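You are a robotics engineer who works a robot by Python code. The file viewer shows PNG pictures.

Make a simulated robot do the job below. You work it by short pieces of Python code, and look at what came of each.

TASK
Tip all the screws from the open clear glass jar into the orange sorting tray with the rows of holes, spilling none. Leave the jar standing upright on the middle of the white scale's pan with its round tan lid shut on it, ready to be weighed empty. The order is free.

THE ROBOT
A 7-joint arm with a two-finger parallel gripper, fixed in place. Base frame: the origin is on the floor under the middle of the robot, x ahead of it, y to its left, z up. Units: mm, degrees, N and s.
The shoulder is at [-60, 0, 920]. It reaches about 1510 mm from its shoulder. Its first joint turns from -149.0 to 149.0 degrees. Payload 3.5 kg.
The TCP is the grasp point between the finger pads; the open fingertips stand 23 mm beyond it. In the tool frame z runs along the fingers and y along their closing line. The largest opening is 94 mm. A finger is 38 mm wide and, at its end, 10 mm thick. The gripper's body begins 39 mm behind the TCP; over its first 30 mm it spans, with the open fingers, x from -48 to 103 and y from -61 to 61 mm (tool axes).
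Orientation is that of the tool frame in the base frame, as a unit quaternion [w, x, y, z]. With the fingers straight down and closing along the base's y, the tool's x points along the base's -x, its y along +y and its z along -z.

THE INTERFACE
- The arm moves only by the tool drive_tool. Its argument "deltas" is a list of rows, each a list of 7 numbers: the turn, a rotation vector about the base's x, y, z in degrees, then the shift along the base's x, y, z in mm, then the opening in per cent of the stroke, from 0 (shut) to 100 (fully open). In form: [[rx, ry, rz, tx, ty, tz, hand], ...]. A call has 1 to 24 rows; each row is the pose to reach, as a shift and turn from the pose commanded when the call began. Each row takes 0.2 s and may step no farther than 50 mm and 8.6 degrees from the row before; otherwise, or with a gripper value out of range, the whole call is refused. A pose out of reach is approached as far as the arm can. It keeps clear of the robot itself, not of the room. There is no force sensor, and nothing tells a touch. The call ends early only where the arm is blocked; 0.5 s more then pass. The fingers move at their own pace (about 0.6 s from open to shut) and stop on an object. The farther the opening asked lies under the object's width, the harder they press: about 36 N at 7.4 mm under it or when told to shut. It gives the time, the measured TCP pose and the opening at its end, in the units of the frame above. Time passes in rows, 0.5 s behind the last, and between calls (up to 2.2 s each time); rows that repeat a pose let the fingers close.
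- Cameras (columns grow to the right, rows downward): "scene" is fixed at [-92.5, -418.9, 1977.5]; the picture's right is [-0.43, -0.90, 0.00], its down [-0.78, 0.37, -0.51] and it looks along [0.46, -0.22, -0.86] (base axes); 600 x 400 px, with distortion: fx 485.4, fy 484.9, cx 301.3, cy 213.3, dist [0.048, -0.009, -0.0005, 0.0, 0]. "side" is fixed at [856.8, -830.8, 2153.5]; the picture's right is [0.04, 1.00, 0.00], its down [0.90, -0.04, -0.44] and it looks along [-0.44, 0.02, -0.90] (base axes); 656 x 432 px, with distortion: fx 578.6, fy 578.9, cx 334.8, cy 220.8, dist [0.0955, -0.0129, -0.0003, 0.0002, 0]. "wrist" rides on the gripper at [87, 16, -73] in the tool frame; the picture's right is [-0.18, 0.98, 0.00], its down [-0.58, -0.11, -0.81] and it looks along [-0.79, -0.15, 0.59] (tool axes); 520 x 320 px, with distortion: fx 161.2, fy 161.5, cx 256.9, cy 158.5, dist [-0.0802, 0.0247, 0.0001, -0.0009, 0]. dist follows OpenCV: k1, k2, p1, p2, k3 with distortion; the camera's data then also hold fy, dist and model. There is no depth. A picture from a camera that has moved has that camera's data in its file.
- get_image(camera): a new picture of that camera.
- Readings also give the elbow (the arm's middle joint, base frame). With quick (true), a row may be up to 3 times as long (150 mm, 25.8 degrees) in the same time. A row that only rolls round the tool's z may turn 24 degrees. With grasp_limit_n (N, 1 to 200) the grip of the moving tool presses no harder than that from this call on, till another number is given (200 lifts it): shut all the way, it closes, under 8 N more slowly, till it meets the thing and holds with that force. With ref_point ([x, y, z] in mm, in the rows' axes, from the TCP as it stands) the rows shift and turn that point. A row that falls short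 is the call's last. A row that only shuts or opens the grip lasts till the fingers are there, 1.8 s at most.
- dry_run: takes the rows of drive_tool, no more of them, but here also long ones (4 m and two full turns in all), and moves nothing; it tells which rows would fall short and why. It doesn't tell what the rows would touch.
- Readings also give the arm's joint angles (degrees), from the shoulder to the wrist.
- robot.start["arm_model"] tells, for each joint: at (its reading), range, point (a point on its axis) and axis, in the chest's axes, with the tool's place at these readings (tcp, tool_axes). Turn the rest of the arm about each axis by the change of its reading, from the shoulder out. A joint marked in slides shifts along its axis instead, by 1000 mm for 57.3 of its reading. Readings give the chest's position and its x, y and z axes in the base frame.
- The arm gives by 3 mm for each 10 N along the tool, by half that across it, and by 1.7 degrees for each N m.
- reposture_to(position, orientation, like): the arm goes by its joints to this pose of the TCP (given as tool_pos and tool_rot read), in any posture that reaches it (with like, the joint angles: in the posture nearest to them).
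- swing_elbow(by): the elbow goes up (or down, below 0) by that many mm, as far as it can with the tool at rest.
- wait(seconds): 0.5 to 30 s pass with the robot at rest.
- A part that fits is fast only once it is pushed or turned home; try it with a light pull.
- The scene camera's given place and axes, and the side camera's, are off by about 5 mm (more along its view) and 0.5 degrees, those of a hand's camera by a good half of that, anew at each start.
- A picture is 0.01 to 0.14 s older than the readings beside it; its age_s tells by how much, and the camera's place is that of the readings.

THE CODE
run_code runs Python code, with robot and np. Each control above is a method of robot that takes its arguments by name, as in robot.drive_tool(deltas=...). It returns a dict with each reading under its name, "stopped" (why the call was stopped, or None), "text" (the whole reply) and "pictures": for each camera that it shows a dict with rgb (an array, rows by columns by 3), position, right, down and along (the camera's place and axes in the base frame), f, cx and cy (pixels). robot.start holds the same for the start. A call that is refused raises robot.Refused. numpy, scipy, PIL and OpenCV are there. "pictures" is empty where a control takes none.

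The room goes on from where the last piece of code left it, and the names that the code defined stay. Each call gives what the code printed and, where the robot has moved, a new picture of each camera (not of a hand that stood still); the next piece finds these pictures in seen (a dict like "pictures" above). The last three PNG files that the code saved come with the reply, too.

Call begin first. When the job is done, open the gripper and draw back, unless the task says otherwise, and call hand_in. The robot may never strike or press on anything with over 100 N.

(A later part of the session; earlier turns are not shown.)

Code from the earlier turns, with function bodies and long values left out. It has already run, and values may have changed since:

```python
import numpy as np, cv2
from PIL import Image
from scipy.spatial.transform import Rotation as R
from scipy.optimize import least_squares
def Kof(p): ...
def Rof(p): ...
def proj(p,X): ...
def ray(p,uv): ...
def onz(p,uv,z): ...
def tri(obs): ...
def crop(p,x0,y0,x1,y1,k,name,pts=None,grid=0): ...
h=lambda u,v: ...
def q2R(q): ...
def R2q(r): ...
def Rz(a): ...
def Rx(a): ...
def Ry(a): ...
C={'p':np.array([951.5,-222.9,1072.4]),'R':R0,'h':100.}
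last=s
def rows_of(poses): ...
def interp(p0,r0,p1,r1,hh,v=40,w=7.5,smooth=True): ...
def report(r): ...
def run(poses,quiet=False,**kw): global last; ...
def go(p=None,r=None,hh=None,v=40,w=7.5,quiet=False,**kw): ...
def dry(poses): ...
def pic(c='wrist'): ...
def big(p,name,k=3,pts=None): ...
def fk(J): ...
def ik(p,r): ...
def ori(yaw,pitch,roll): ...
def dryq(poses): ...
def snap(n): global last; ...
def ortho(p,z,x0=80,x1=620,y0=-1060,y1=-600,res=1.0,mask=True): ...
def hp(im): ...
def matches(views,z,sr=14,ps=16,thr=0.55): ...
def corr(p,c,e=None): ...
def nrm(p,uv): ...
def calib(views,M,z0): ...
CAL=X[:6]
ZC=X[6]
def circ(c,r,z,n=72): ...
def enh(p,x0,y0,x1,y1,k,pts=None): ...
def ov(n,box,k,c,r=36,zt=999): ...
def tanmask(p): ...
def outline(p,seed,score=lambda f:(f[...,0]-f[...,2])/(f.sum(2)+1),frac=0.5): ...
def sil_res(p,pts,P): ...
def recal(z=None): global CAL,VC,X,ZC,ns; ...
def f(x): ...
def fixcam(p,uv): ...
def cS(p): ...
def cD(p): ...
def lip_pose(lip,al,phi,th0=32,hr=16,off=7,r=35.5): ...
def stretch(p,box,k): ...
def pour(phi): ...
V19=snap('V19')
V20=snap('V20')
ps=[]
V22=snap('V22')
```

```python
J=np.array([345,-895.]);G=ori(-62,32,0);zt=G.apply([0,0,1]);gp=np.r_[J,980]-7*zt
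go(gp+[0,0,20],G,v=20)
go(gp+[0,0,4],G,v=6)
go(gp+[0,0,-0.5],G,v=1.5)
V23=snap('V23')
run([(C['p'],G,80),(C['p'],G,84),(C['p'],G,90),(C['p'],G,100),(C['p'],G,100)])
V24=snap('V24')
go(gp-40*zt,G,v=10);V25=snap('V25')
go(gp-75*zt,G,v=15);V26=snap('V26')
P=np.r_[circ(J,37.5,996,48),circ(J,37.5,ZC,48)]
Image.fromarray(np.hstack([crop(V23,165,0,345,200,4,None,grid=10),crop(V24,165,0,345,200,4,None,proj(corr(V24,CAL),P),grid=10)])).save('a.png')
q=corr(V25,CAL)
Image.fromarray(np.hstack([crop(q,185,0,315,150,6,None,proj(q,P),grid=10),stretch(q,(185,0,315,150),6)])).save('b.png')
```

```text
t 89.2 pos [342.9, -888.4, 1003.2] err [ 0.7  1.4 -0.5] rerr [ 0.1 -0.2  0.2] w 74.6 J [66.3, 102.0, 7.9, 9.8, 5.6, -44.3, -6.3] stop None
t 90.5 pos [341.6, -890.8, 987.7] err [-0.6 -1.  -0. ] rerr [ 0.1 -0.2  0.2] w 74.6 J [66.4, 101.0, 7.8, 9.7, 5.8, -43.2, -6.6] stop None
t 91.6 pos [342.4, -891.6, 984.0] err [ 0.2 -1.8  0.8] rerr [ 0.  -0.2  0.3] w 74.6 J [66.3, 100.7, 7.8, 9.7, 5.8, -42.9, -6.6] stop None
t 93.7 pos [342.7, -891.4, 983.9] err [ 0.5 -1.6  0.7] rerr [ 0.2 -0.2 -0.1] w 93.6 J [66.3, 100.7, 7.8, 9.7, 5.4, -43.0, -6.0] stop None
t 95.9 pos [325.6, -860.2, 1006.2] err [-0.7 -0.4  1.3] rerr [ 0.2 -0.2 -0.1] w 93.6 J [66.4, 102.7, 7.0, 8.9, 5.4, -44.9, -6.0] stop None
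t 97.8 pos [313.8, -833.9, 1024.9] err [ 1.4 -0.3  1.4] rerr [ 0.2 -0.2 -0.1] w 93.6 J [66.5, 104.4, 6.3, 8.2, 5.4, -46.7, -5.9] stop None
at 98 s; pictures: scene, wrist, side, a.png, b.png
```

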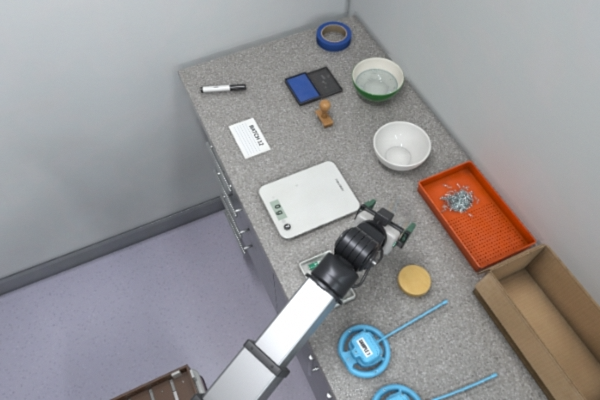

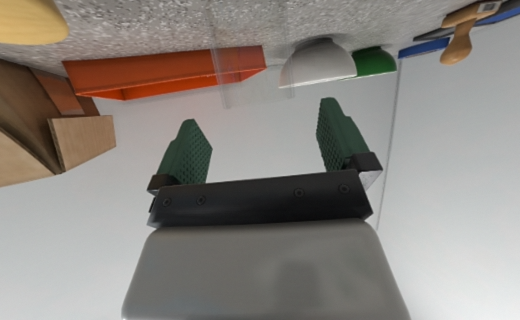

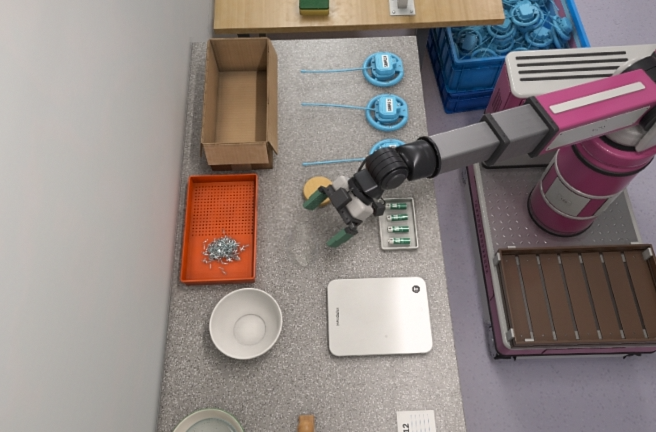

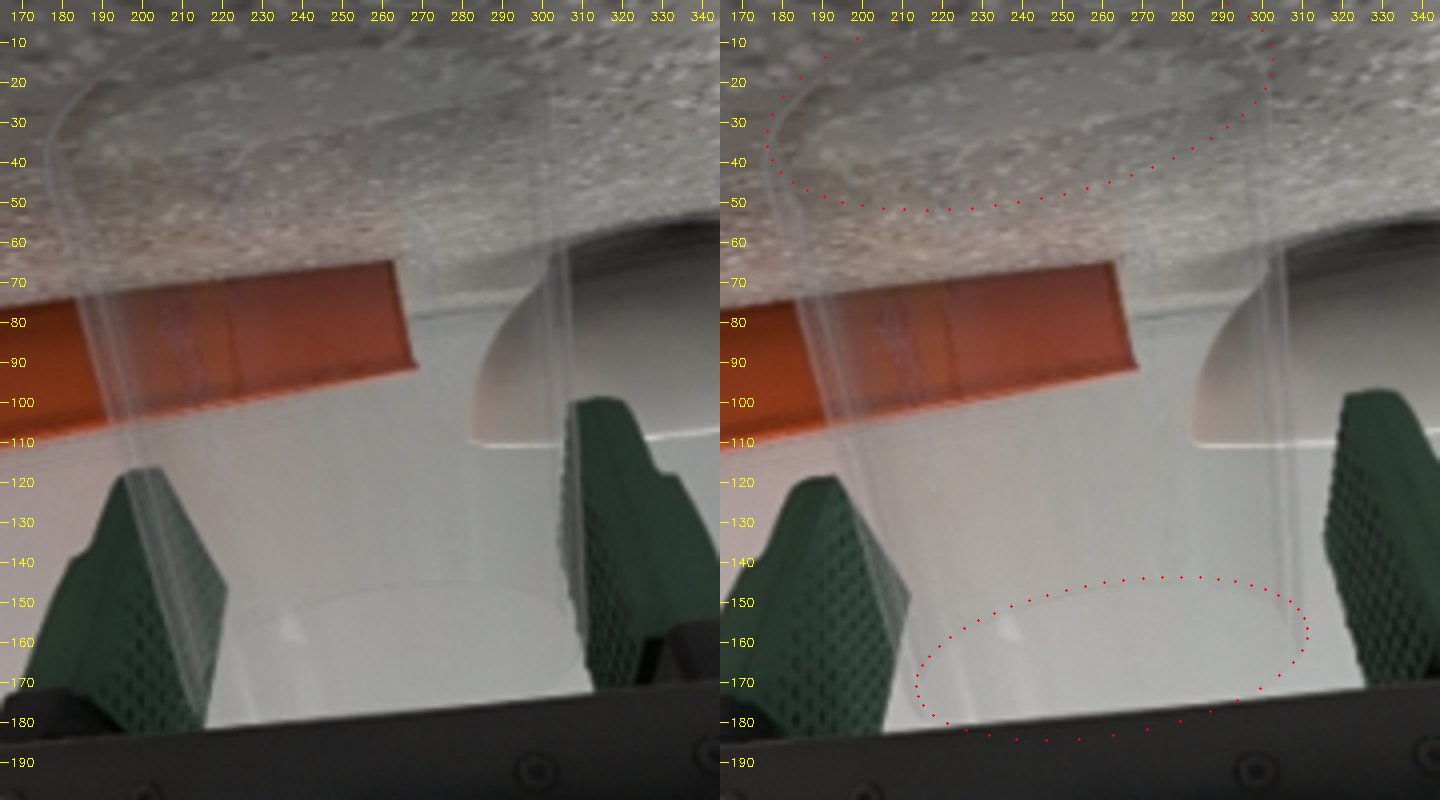

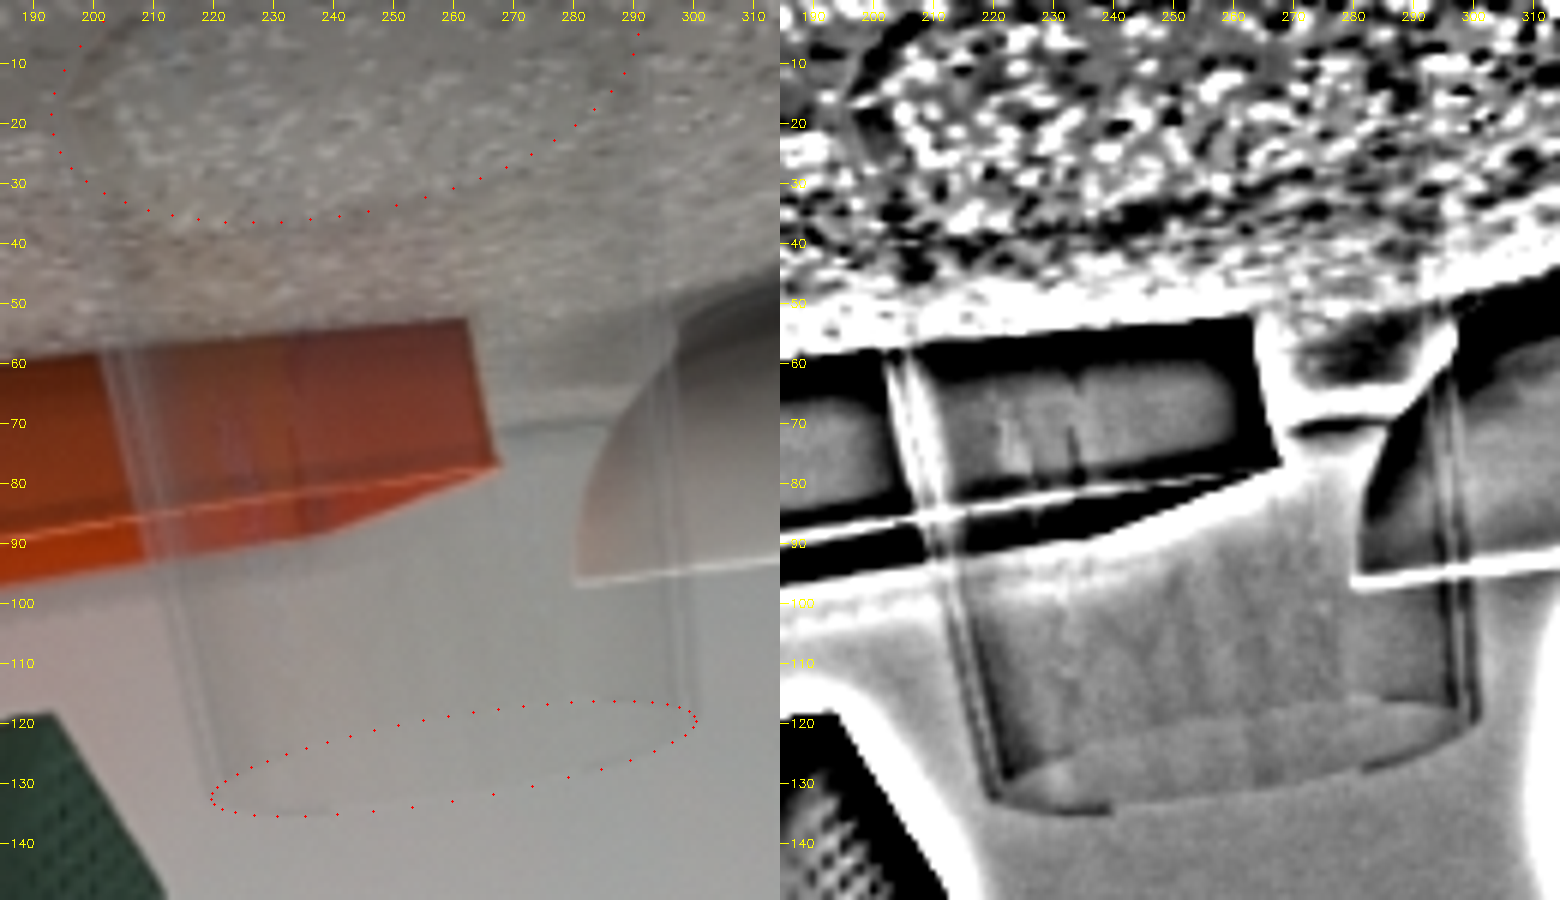

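```python
A=ori(-115,90,0);B=ori(-25,90,0)
go(C['p']+[0,0,40],v=20,quiet=True)
go([*J,1055],B,v=25,w=6)
V27=snap('V27');q=corr(V27,CAL)
P=np.r_[circ(J,37.5,996,48),circ(J,37.5,ZC,48)]
Image.fromarray(np.hstack([crop(q,195,10,315,160,6,None,proj(q,P),grid=10),crop(q,195,10,315,160,6,None)])).save('a.png')
```

```text
t 102.7 pos [345.5, -895.2, 1053.7] err [ 0.5 -0.2 -1.3] rerr [-0.1  0.   0.2] w 93.6 J [65.5, 107.5, 13.1, 14.9, -0.1, -107.4, -40.6] stop None
at 103 s; pictures: scene, wrist, side, a.png
```

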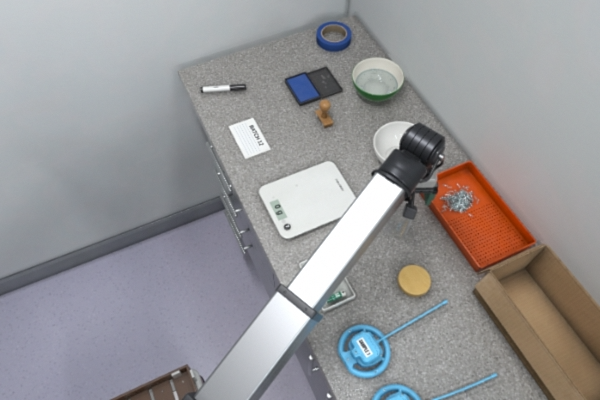

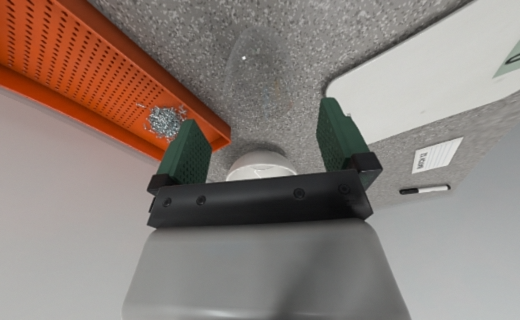

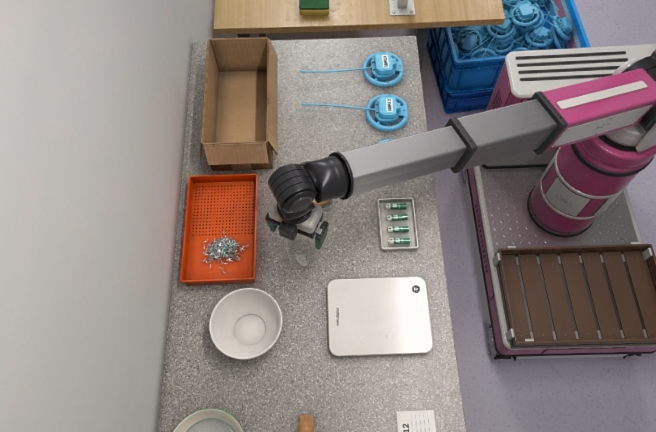

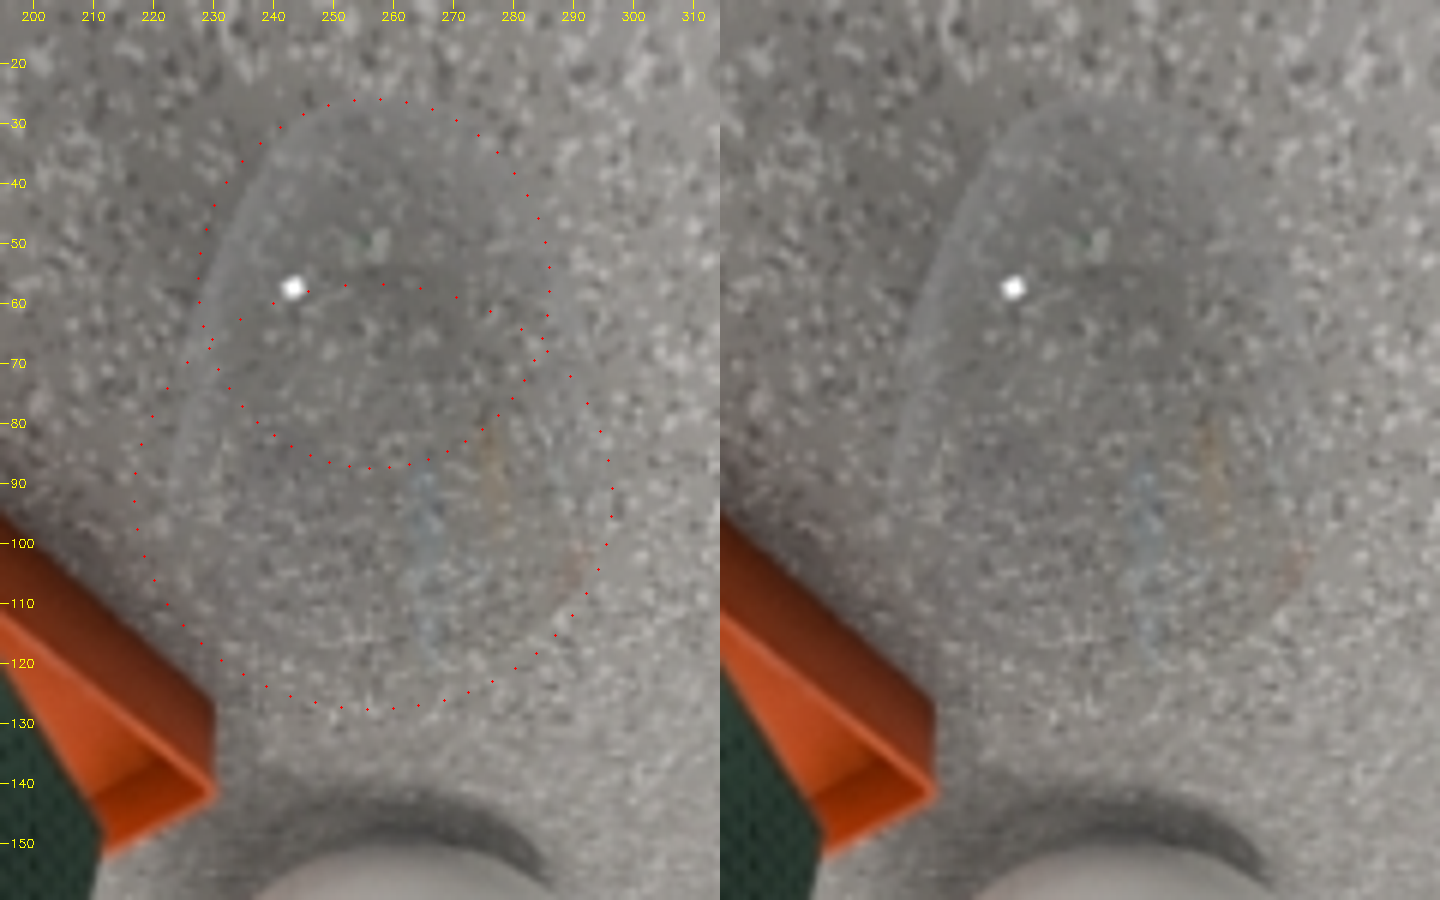

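```python
def hold(hh,n=3,**kw): return run([(C['p'],C['R'],hh)]*n,**kw)
go([*J,1005],B,v=12,quiet=True)
go([*J,972],B,v=8)
hold(84,3,grasp_limit_n=15); hold(72,5);V28=snap('V28')
hold(84,2);hold(100,3)
go(r=A,w=7)
hold(84,3); hold(72,5);V29=snap('V29')
hold(84,2);hold(100,3);V30=snap('V30')
go([*J,1012],A,v=10);V31=snap('V31')
go([*J,1050],A,v=15);V32=snap('V32')
Image.fromarray(np.hstack([crop(V29,165,0,355,200,4,None,proj(corr(V29,CAL),P),grid=10),crop(V31,165,0,355,200,4,None,proj(corr(V31,CAL),P),grid=10)])).save('a.png')
```

```text
t 106.7 pos [346.1, -896.0, 971.1] err [ 1.1 -1.  -0.9] rerr [-0.2  0.   0. ] w 93.6 J [65.5, 103.0, 12.5, 14.3, -0.1, -102.8, -40.6] stop None
t 108.1 pos [346.1, -896.2, 970.7] err [ 1.1 -1.2 -1.3] rerr [-0.  -0.1  0. ] w 78.8 J [65.6, 102.9, 12.5, 14.3, 0.1, -102.9, -40.6] stop None
t 109.7 pos [346.1, -896.2, 971.0] err [ 1.1 -1.2 -1. ] rerr [ 0.1 -0.1  0. ] w 73.6 J [65.6, 102.9, 12.5, 14.3, 0.1, -103.0, -40.6] stop None
t 111.2 pos [345.1, -896.1, 971.4] err [ 0.1 -1.1 -0.6] rerr [ 0.3 -0.1  0. ] w 78.8 J [65.6, 102.9, 12.5, 14.3, 0.2, -103.0, -40.6] stop None
t 112.2 pos [346.0, -895.6, 970.8] err [ 1.  -0.6 -1.2] rerr [0. 0. 0.] w 93.5 J [65.6, 102.9, 12.5, 14.3, 0.0, -102.9, -40.6] stop None
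t 115.5 pos [346.2, -895.2, 971.3] err [ 1.2 -0.2 -0.7] rerr [-0.2  0.  -0.1] w 93.5 J [65.5, 103.0, 12.6, 14.2, -0.2, -102.8, 49.5] stop None
t 117.6 pos [346.0, -893.6, 971.9] err [ 1.   1.4 -0.1] rerr [ 0.2 -0.1 -0.2] w 79.1 J [65.6, 103.0, 12.6, 14.2, 0.0, -103.0, 49.5] stop None
t 119.2 pos [345.5, -895.6, 972.0] err [ 0.5 -0.6  0. ] rerr [ 0.2 -0.1 -0.2] w 74.8 J [65.6, 102.9, 12.6, 14.2, 0.1, -103.0, 49.5] stop None
t 120.9 pos [345.5, -893.2, 971.9] err [ 0.5  1.8 -0.1] rerr [ 0.3  0.  -0.2] w 81.1 J [65.5, 103.0, 12.6, 14.2, -0.1, -103.0, 49.5] stop None
t 121.9 pos [345.5, -895.5, 970.6] err [ 0.5 -0.5 -1.4] rerr [ 0.3  0.  -0.2] w 93.8 J [65.5, 102.9, 12.6, 14.2, 0.0, -103.0, 49.5] stop None
t 124.0 pos [346.1, -894.7, 1011.4] err [ 1.1  0.3 -0.6] rerr [ 0.3  0.  -0.2] w 93.8 J [65.6, 105.1, 12.9, 14.5, 0.0, -105.2, 49.5] stop None
t 125.7 pos [346.3, -895.8, 1050.4] err [ 1.3 -0.8  0.4] rerr [ 0.3  0.  -0.2] w 93.8 J [65.5, 107.3, 13.2, 14.8, 0.0, -107.3, 49.5] stop None
at 126 s; pictures: scene, wrist, side, a.png
```

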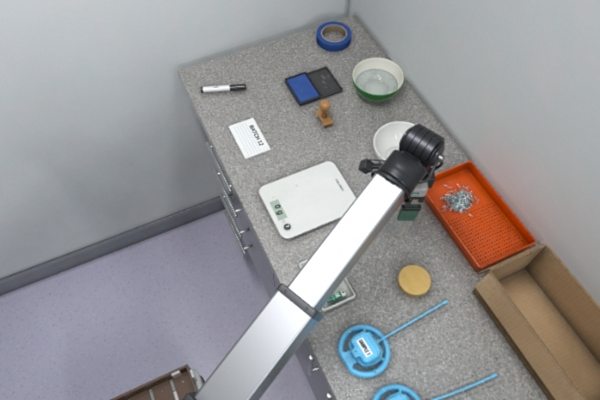

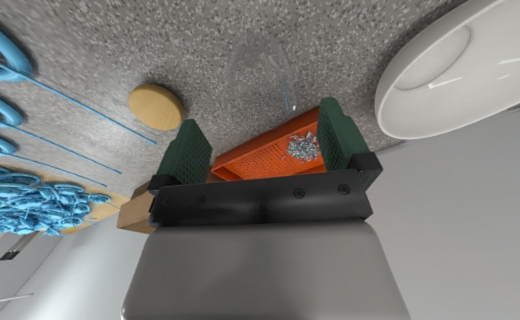

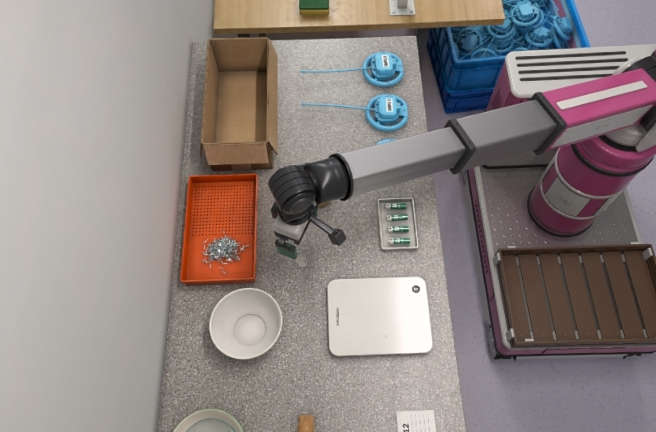

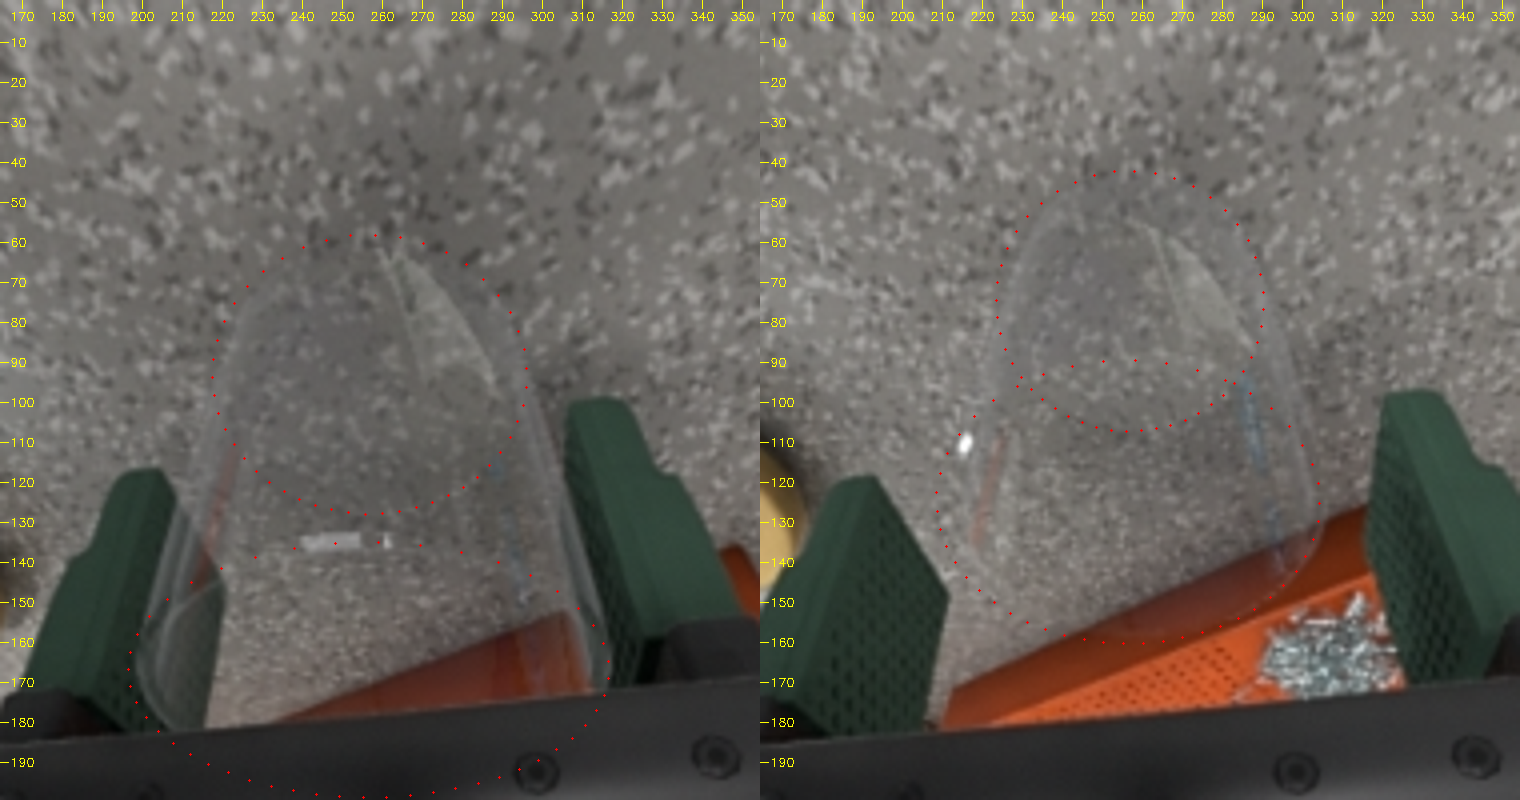

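```python
L=np.array([191.1,-851.1])
go([*L,1050],B,v=25,w=7)
go([*L,985],B,v=15);V33=snap('V33');q=corr(V33,CAL)
PL=np.r_[circ(L,37.1,934.7,48),circ(L,37.1,921,48)]
crop(q,185,50,335,180,8,'a.png',proj(q,PL),grid=10)
oo=outline(q,(256,115))[::4]
o=least_squares(lambda x:sil_res(q,oo,np.r_[circ(x[:2],x[2],934.7),circ(x[:2],x[2],921)]),[*L,37],diff_step=1e-4,loss='soft_l1',f_scale=.4);print(o.x)
```

```text
t 128.5 pos [257.0, -869.6, 1050.1] err [ 65.9 -18.5   0.1] rerr [ -0.3  -0.3 -38.8] w 93.8 J [69.9, 108.2, 11.6, 13.2, 0.0, -107.8, -6.1] stop None
t 130.2 pos [258.2, -869.4, 986.6] err [ 67.1 -18.3   1.6] rerr [ -0.2  -0.3 -38.9] w 93.8 J [69.8, 104.6, 11.1, 12.6, 0.0, -104.2, -5.9] stop None
[  360.6 -1250.5   471.7]
at 131 s; pictures: scene, wrist, side, a.png
```

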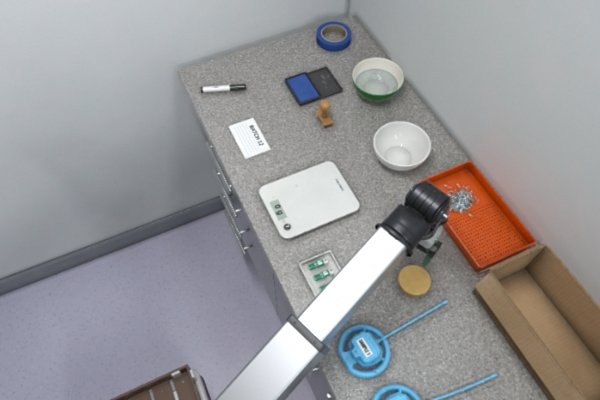

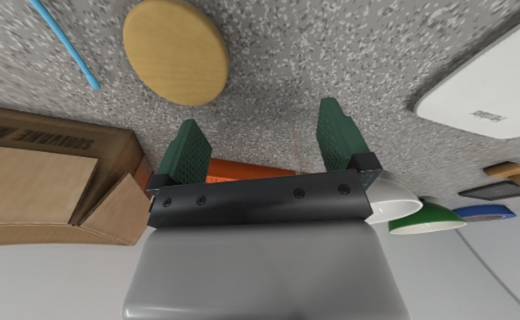

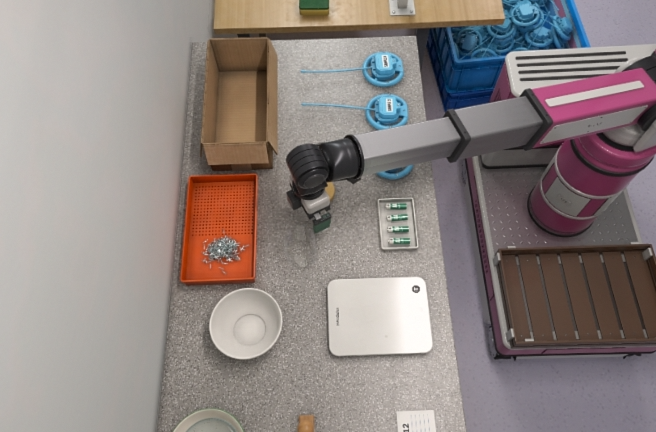

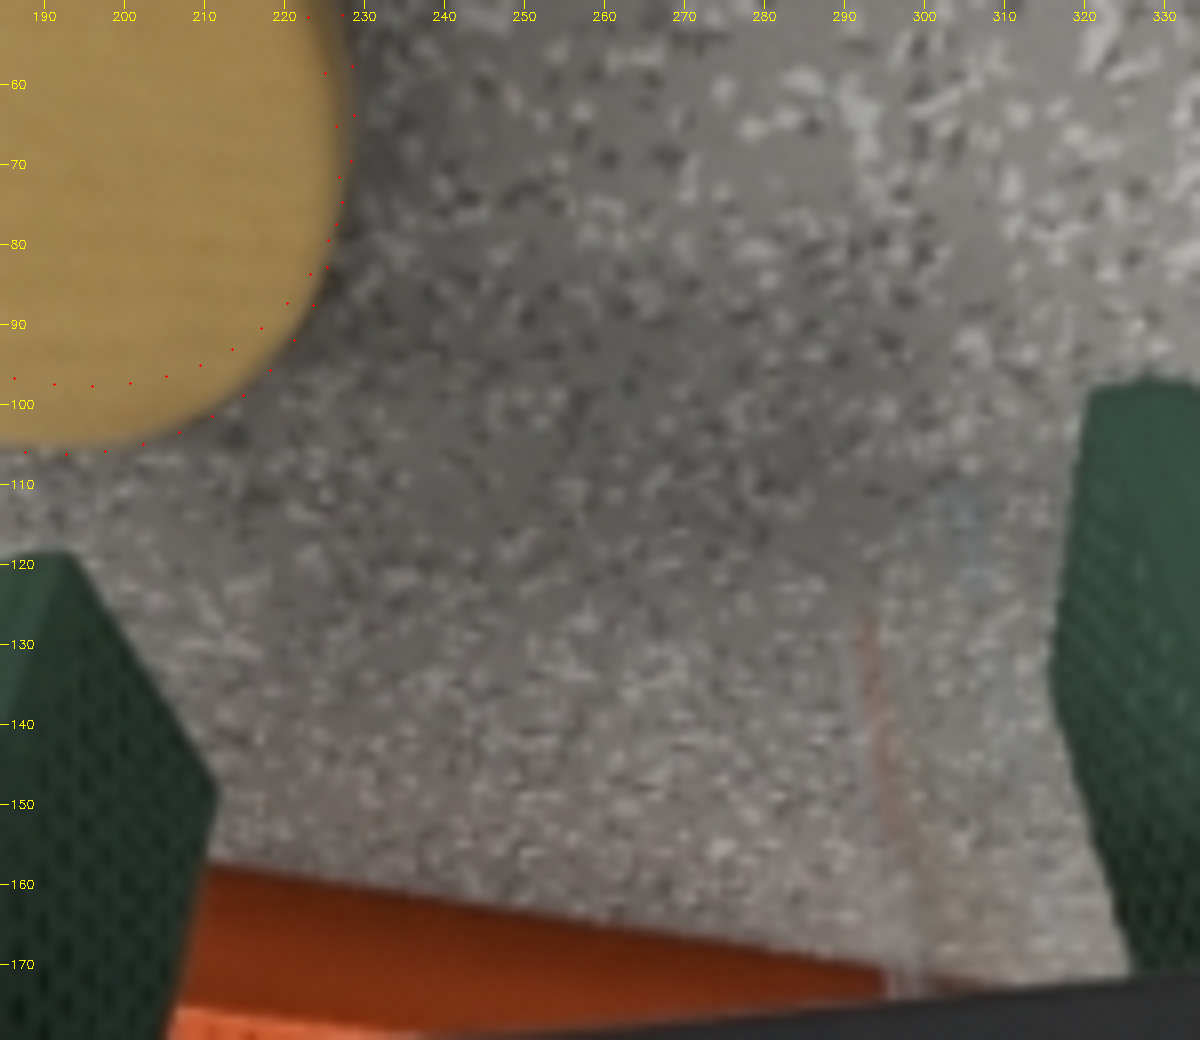

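```python
print(last['text'][:400])
C['p']=np.array([257.5,-870.0,985.]);C['R']=ori(-63.85,90,0)
def run(poses,quiet=False,tol=6,**kw):
    global last
    for i in range(0,len(poses),24):
        ch=poses[i:i+24]
        r=robot.drive_tool(deltas=rows_of(ch),**kw); last=r
        C['p']=np.array(ch[-1][0],float);C['R']=ch[-1][1];C['h']=ch[-1][2]
        e=np.linalg.norm(np.array(r['tool_pos'])-C['p']);er=np.degrees((q2R(r['tool_rot'])*C['R'].inv()).magnitude())
        if r['stopped'] or e>tol or er>2.5 or 'short' in r['text']:
            report(r);print(r['text']); raise RuntimeError('stopped or short')
    if not quiet: report(r)
    return r
go([240,-865,988],v=8)
go([240,-865,1030],v=15)
go([240,-865,1035],A,w=7)
go([*J,1050],A,v=20);V34=snap('V34')
Image.fromarray(np.hstack([crop(V32,195,10,315,160,6,None,proj(corr(V32,CAL),P),grid=10),crop(V34,195,10,315,160,6,None,proj(corr(V34,CAL),P),grid=10)])).save('a.png')
```

```text
t: 130.7
tool_pos: [258.1, -869.4, 986.6]
tool_rot: [0.003, 0.529, 0.849, -0.001]
width: 93.8
joint angles: [69.8, 104.6, 11.1, 12.6, 0.0, -104.2, -5.9]
elbow: [226.2, -775.3, 1137.2]
chest position: [-60.7, -1.4, 919.0]
chest axes: [[1.0, 0.0, 0.0005], [0.0, 1.0, 0.0013], [-0.0005, -0.0013, 1.0]]
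t 132.0 pos [241.5, -864.0, 988.3] err [1.5 1.  0.3] rerr [-0.3 -0.2 -0. ] w 93.8 J [70.8, 104.8, 10.9, 12.4, 0.0, -104.5, -6.9] stop None
t 133.4 pos [241.1, -867.2, 1030.5] err [ 1.1 -2.2  0.5] rerr [-0.3 -0.2 -0. ] w 93.8 J [70.8, 107.2, 11.2, 12.7, 0.0, -106.9, -6.9] stop None
t 135.9 pos [241.0, -864.8, 1035.7] err [1.  0.2 0.7] rerr [ 0.1 -0.2 -0.5] w 93.8 J [70.8, 107.6, 11.3, 12.7, 0.2, -107.5, 44.6] stop None
t 137.9 pos [345.9, -895.8, 1050.5] err [ 0.9 -0.8  0.5] rerr [ 0.2 -0.3 -0.4] w 93.8 J [65.6, 107.2, 13.3, 14.7, 0.2, -107.1, 49.7] stop None
at 138 s; pictures: scene, wrist, side, a.png
```

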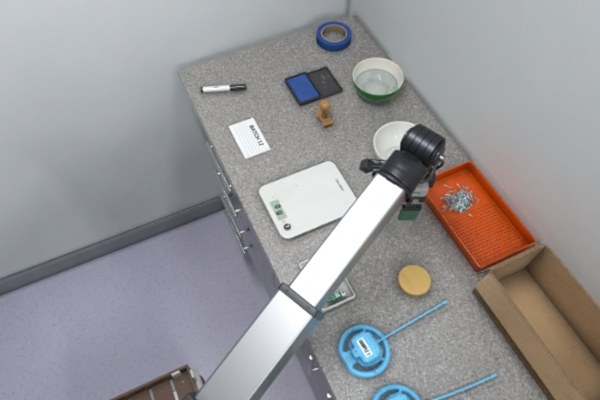

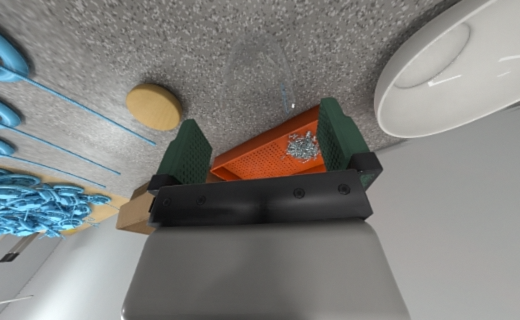

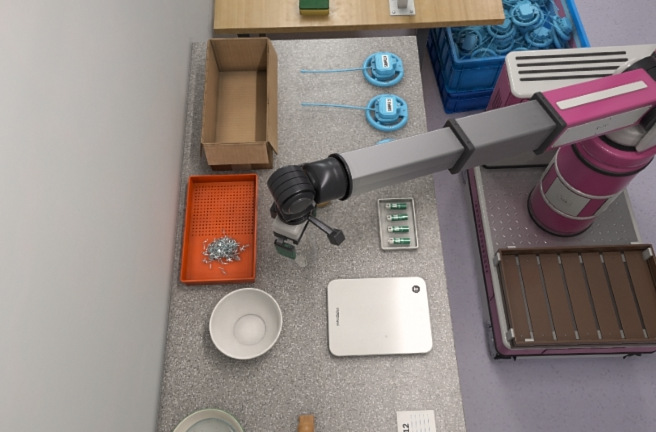

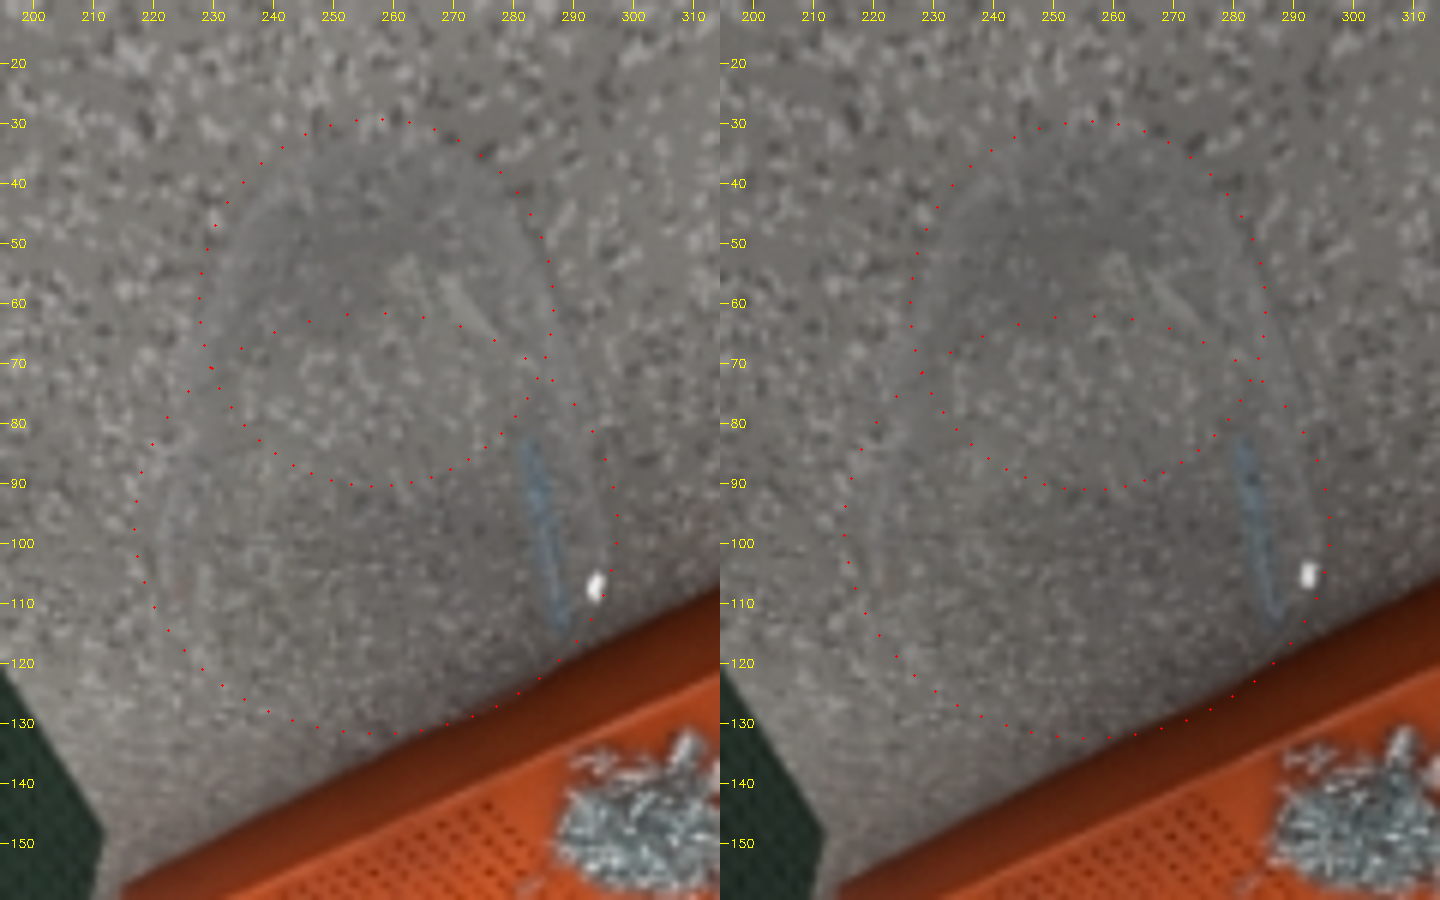

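```python
C['R']=R.from_rotvec(np.radians([0,-0.2,-0.15]))*C['R']
go([*J,1005],A,v=12,quiet=True)
go([*J,972],A,v=8)
go(r=B,w=7)
hold(84,3,quiet=True); hold(72,5)
hold(84,2,quiet=True);hold(100,3,quiet=True)
go(r=A,w=7)
hold(84,3,quiet=True); hold(72,5);V35=snap('V35')
hold(84,2,quiet=True);hold(100,3,quiet=True)
go([*J,1024],A,v=10);V36=snap('V36')
go([*J,1050],A,v=15,quiet=True)
go([*L,1045],A,v=25)
go([*L,985],A,v=15);V37=snap('V37');q=corr(V37,CAL)
def lidfit(q,seed,zt_=934.7,zb=921,c0=None):
    oo=outline(q,seed)[::4]
    o=least_squares(lambda x:sil_res(q,oo,np.r_[circ(x[:2],x[2],zt_),circ(x[:2],x[2],zb)]),[*(L if c0 is None else c0),37],diff_step=1e-4,loss='soft_l1',f_scale=.4);return o.x
print(lidfit(q,(256,115)))
go(r=B,w=7);V38=snap('V38');q2=corr(V38,CAL);print(lidfit(q2,(256,115)))
Image.fromarray(np.hstack([crop(q,195,50,325,180,6,None,proj(q,PL),grid=10),crop(q2,195,50,325,180,6,None,proj(q2,PL),grid=10)])).save('a.png')
```

```text
t 141.6 pos [344.8, -895.9, 972.1] err [-0.2 -0.9  0.1] rerr [0.3 0.2 0.3] w 93.8 J [65.6, 103.0, 12.8, 14.1, -0.1, -103.3, 49.2] stop None
t 144.9 pos [346.7, -894.5, 971.4] err [ 1.7  0.5 -0.6] rerr [0.  0.  0.2] w 93.8 J [65.5, 102.9, 12.8, 14.0, -0.1, -102.9, -40.6] stop None
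t 148.1 pos [346.1, -895.0, 972.1] err [1.1 0.  0.1] rerr [0.  0.1 0.2] w 73.5 J [65.5, 102.9, 12.8, 14.0, -0.1, -102.9, -40.6] stop None
t 153.6 pos [345.2, -895.1, 972.5] err [ 0.2 -0.1  0.5] rerr [-0.1  0.4 -0.1] w 93.3 J [65.5, 103.0, 12.8, 14.0, -0.4, -103.2, 49.5] stop None
t 156.6 pos [345.4, -895.6, 973.3] err [ 0.4 -0.6  1.3] rerr [ 0.3  0.2 -0.2] w 74.9 J [65.5, 103.0, 12.9, 14.0, -0.2, -103.3, 49.5] stop None
t 160.8 pos [346.1, -895.9, 1024.8] err [ 1.1 -0.9  0.8] rerr [ 0.2  0.3 -0.1] w 94.2 J [65.5, 105.8, 13.2, 14.4, -0.3, -106.0, 49.5] stop None
t 164.7 pos [193.8, -851.4, 1044.1] err [ 2.7 -0.3 -0.9] rerr [ 0.2  0.3 -0.1] w 94.2 J [73.4, 108.6, 10.8, 11.9, -0.2, -108.8, 41.6] stop None
t 166.4 pos [193.6, -850.7, 983.2] err [ 2.5  0.4 -1.8] rerr [ 0.2  0.3 -0.2] w 94.2 J [73.4, 105.0, 10.3, 11.4, -0.3, -105.2, 41.6] stop None
[ 190.  -849.4   37.1]
t 170.3 pos [192.9, -852.4, 985.1] err [ 1.8 -1.3  0.1] rerr [-0.3  0.2 -0.1] w 94.2 J [73.4, 105.1, 10.4, 11.3, -0.3, -104.9, -48.5] stop None
[ 191.4 -850.7   37.4]
at 171 s; pictures: scene, wrist, side, a.png
```

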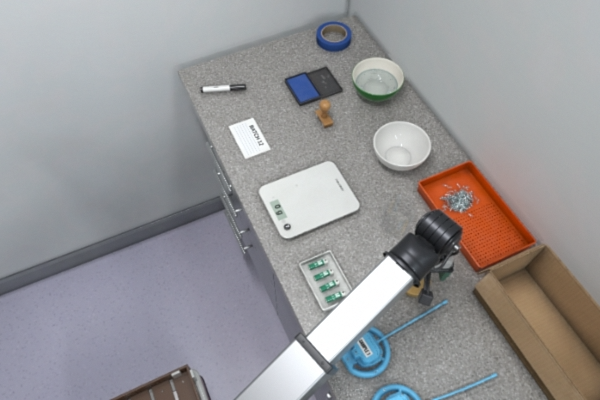

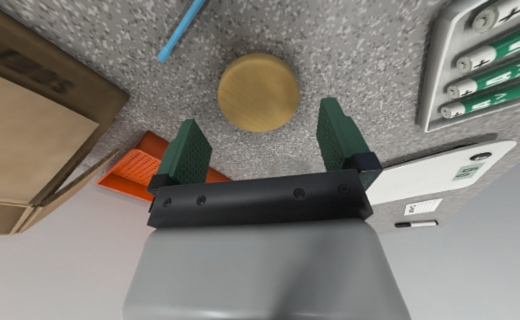

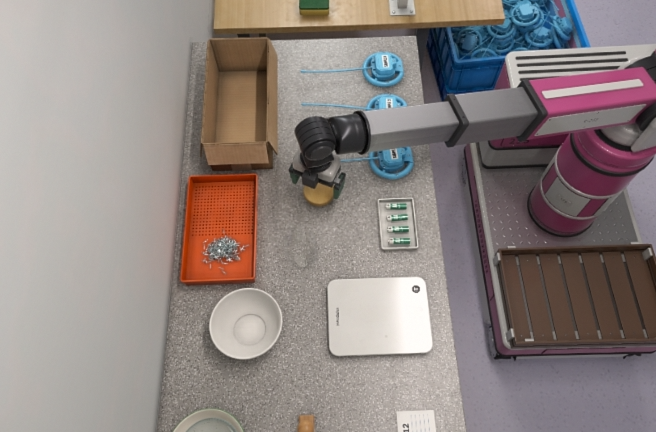

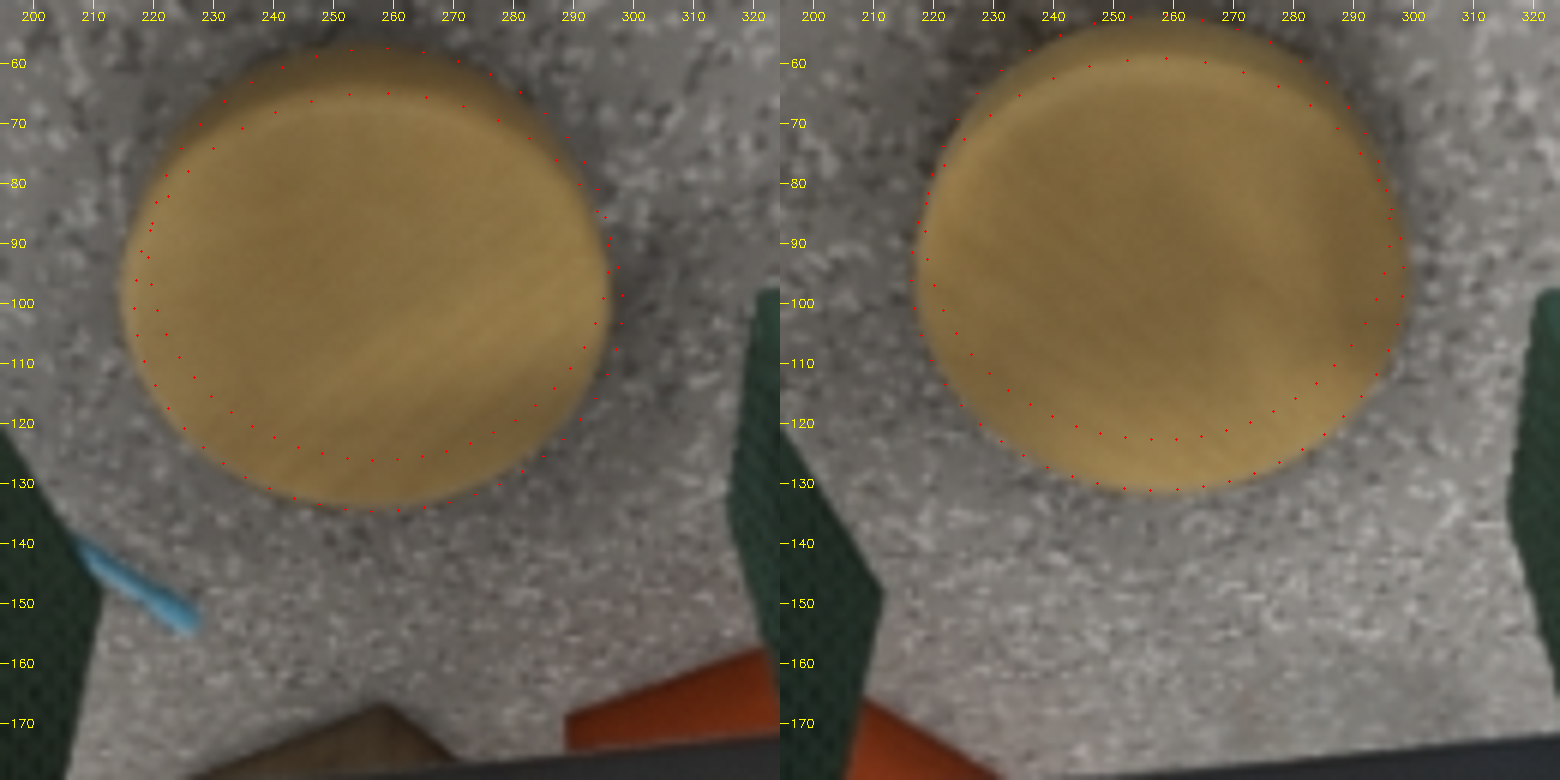

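```python
C['R']=R.from_rotvec(np.radians([0,0.15,0]))*C['R']
L=np.array([190.0,-850.3])
go([*L,960],B,v=8,quiet=True)
go([*L,946.5],B,v=4)
hold(84,3,quiet=True); hold(72,5);V39=snap('V39')
hold(84,2,quiet=True);hold(96,3,quiet=True)
go(r=A,w=7)
hold(84,3,quiet=True,grasp_limit_n=200); hold(74,3,quiet=True);hold(60,4);V40=snap('V40')
go([*L,966],A,v=6);V41=snap('V41')
Image.fromarray(np.hstack([crop(V40,170,60,350,200,4,None,grid=10),crop(V41,170,60,350,200,4,None,grid=10)])).save('a.png')
```

```text
t 173.9 pos [190.5, -851.1, 947.6] err [ 0.5 -0.8  1.1] rerr [-0.3  0.1 -0.1] w 94.2 J [73.4, 102.8, 10.1, 11.0, -0.3, -102.6, -48.4] stop None
t 176.9 pos [190.3, -849.6, 948.8] err [0.3 0.7 2.3] rerr [-0.1 -0.3 -0.1] w 73.9 J [73.6, 102.8, 10.0, 11.0, 0.3, -102.6, -48.5] stop None
t 182.7 pos [191.2, -850.2, 948.0] err [1.2 0.1 1.5] rerr [-0.2  0.1 -0.1] w 90.0 J [73.4, 102.8, 10.1, 11.0, -0.2, -102.6, 41.5] stop None
t 186.1 pos [190.8, -850.4, 948.2] err [ 0.8 -0.1  1.7] rerr [ 0.  -0.   0.1] w 73.5 J [73.5, 102.8, 10.1, 11.0, 0.0, -102.8, 41.4] stop None
t 188.1 pos [191.2, -851.2, 967.5] err [ 1.2 -0.9  1.5] rerr [-0.   0.   0.1] w 73.5 J [73.5, 104.0, 10.2, 11.1, 0.0, -103.9, 41.4] stop None
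at 189 s; pictures: scene, wrist, side, a.png
```

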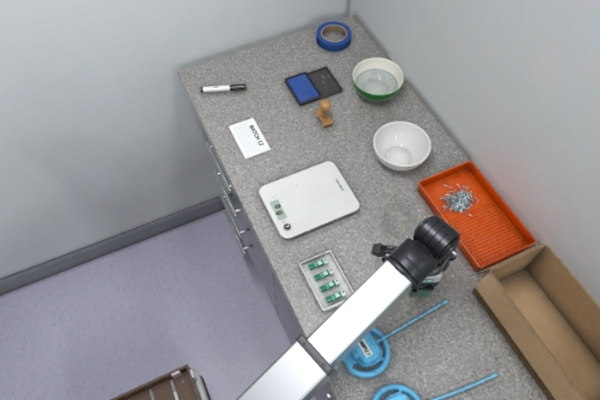

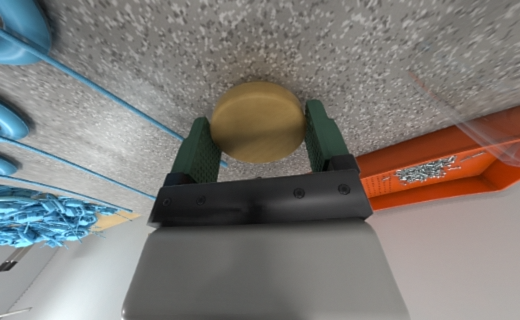

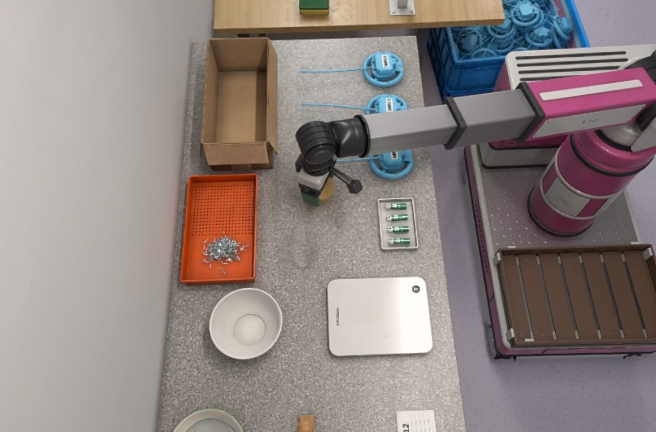

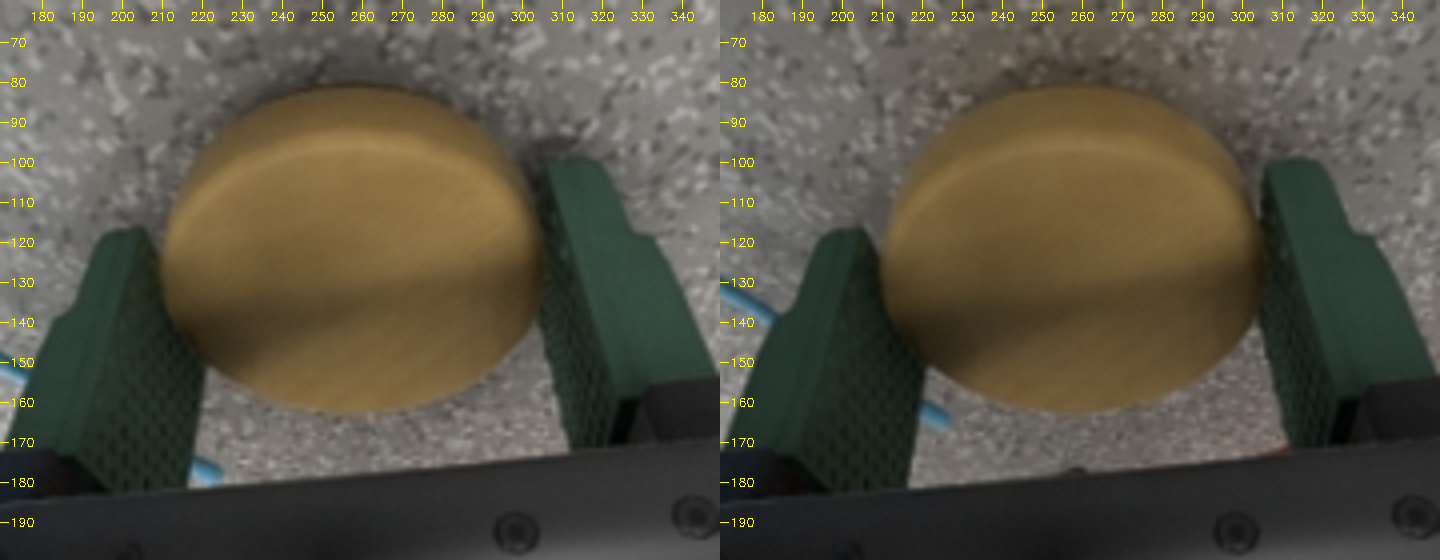

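```python
go([*L,1055],A,v=18)
go([*J,1055],A,v=20)
go([*J,1037],A,v=5);V42=snap('V42');q=corr(V42,CAL)
Image.fromarray(np.hstack([crop(q,190,20,325,175,5,None,proj(q,P),grid=10),crop(q,190,20,325,175,5,None)])).save('a.png')
crop(pic('side'),265,185,345,280,10,'b.png',grid=10);
```

```text
t 190.5 pos [191.2, -851.1, 1055.1] err [ 1.2 -0.8  0.1] rerr [-0.   0.   0.1] w 73.5 J [73.5, 109.2, 11.0, 11.9, 0.0, -109.2, 41.4] stop None
t 193.0 pos [345.3, -893.8, 1056.0] err [0.3 1.2 1. ] rerr [ 0.  -0.   0.1] w 73.5 J [65.6, 107.5, 13.6, 14.4, 0.0, -107.4, 49.4] stop None
t 194.5 pos [345.0, -894.1, 1037.5] err [0.  0.9 0.5] rerr [0.  0.  0.1] w 73.5 J [65.6, 106.5, 13.4, 14.3, 0.0, -106.5, 49.4] stop None
at 195 s; pictures: scene, wrist, side, a.png, b.png
```

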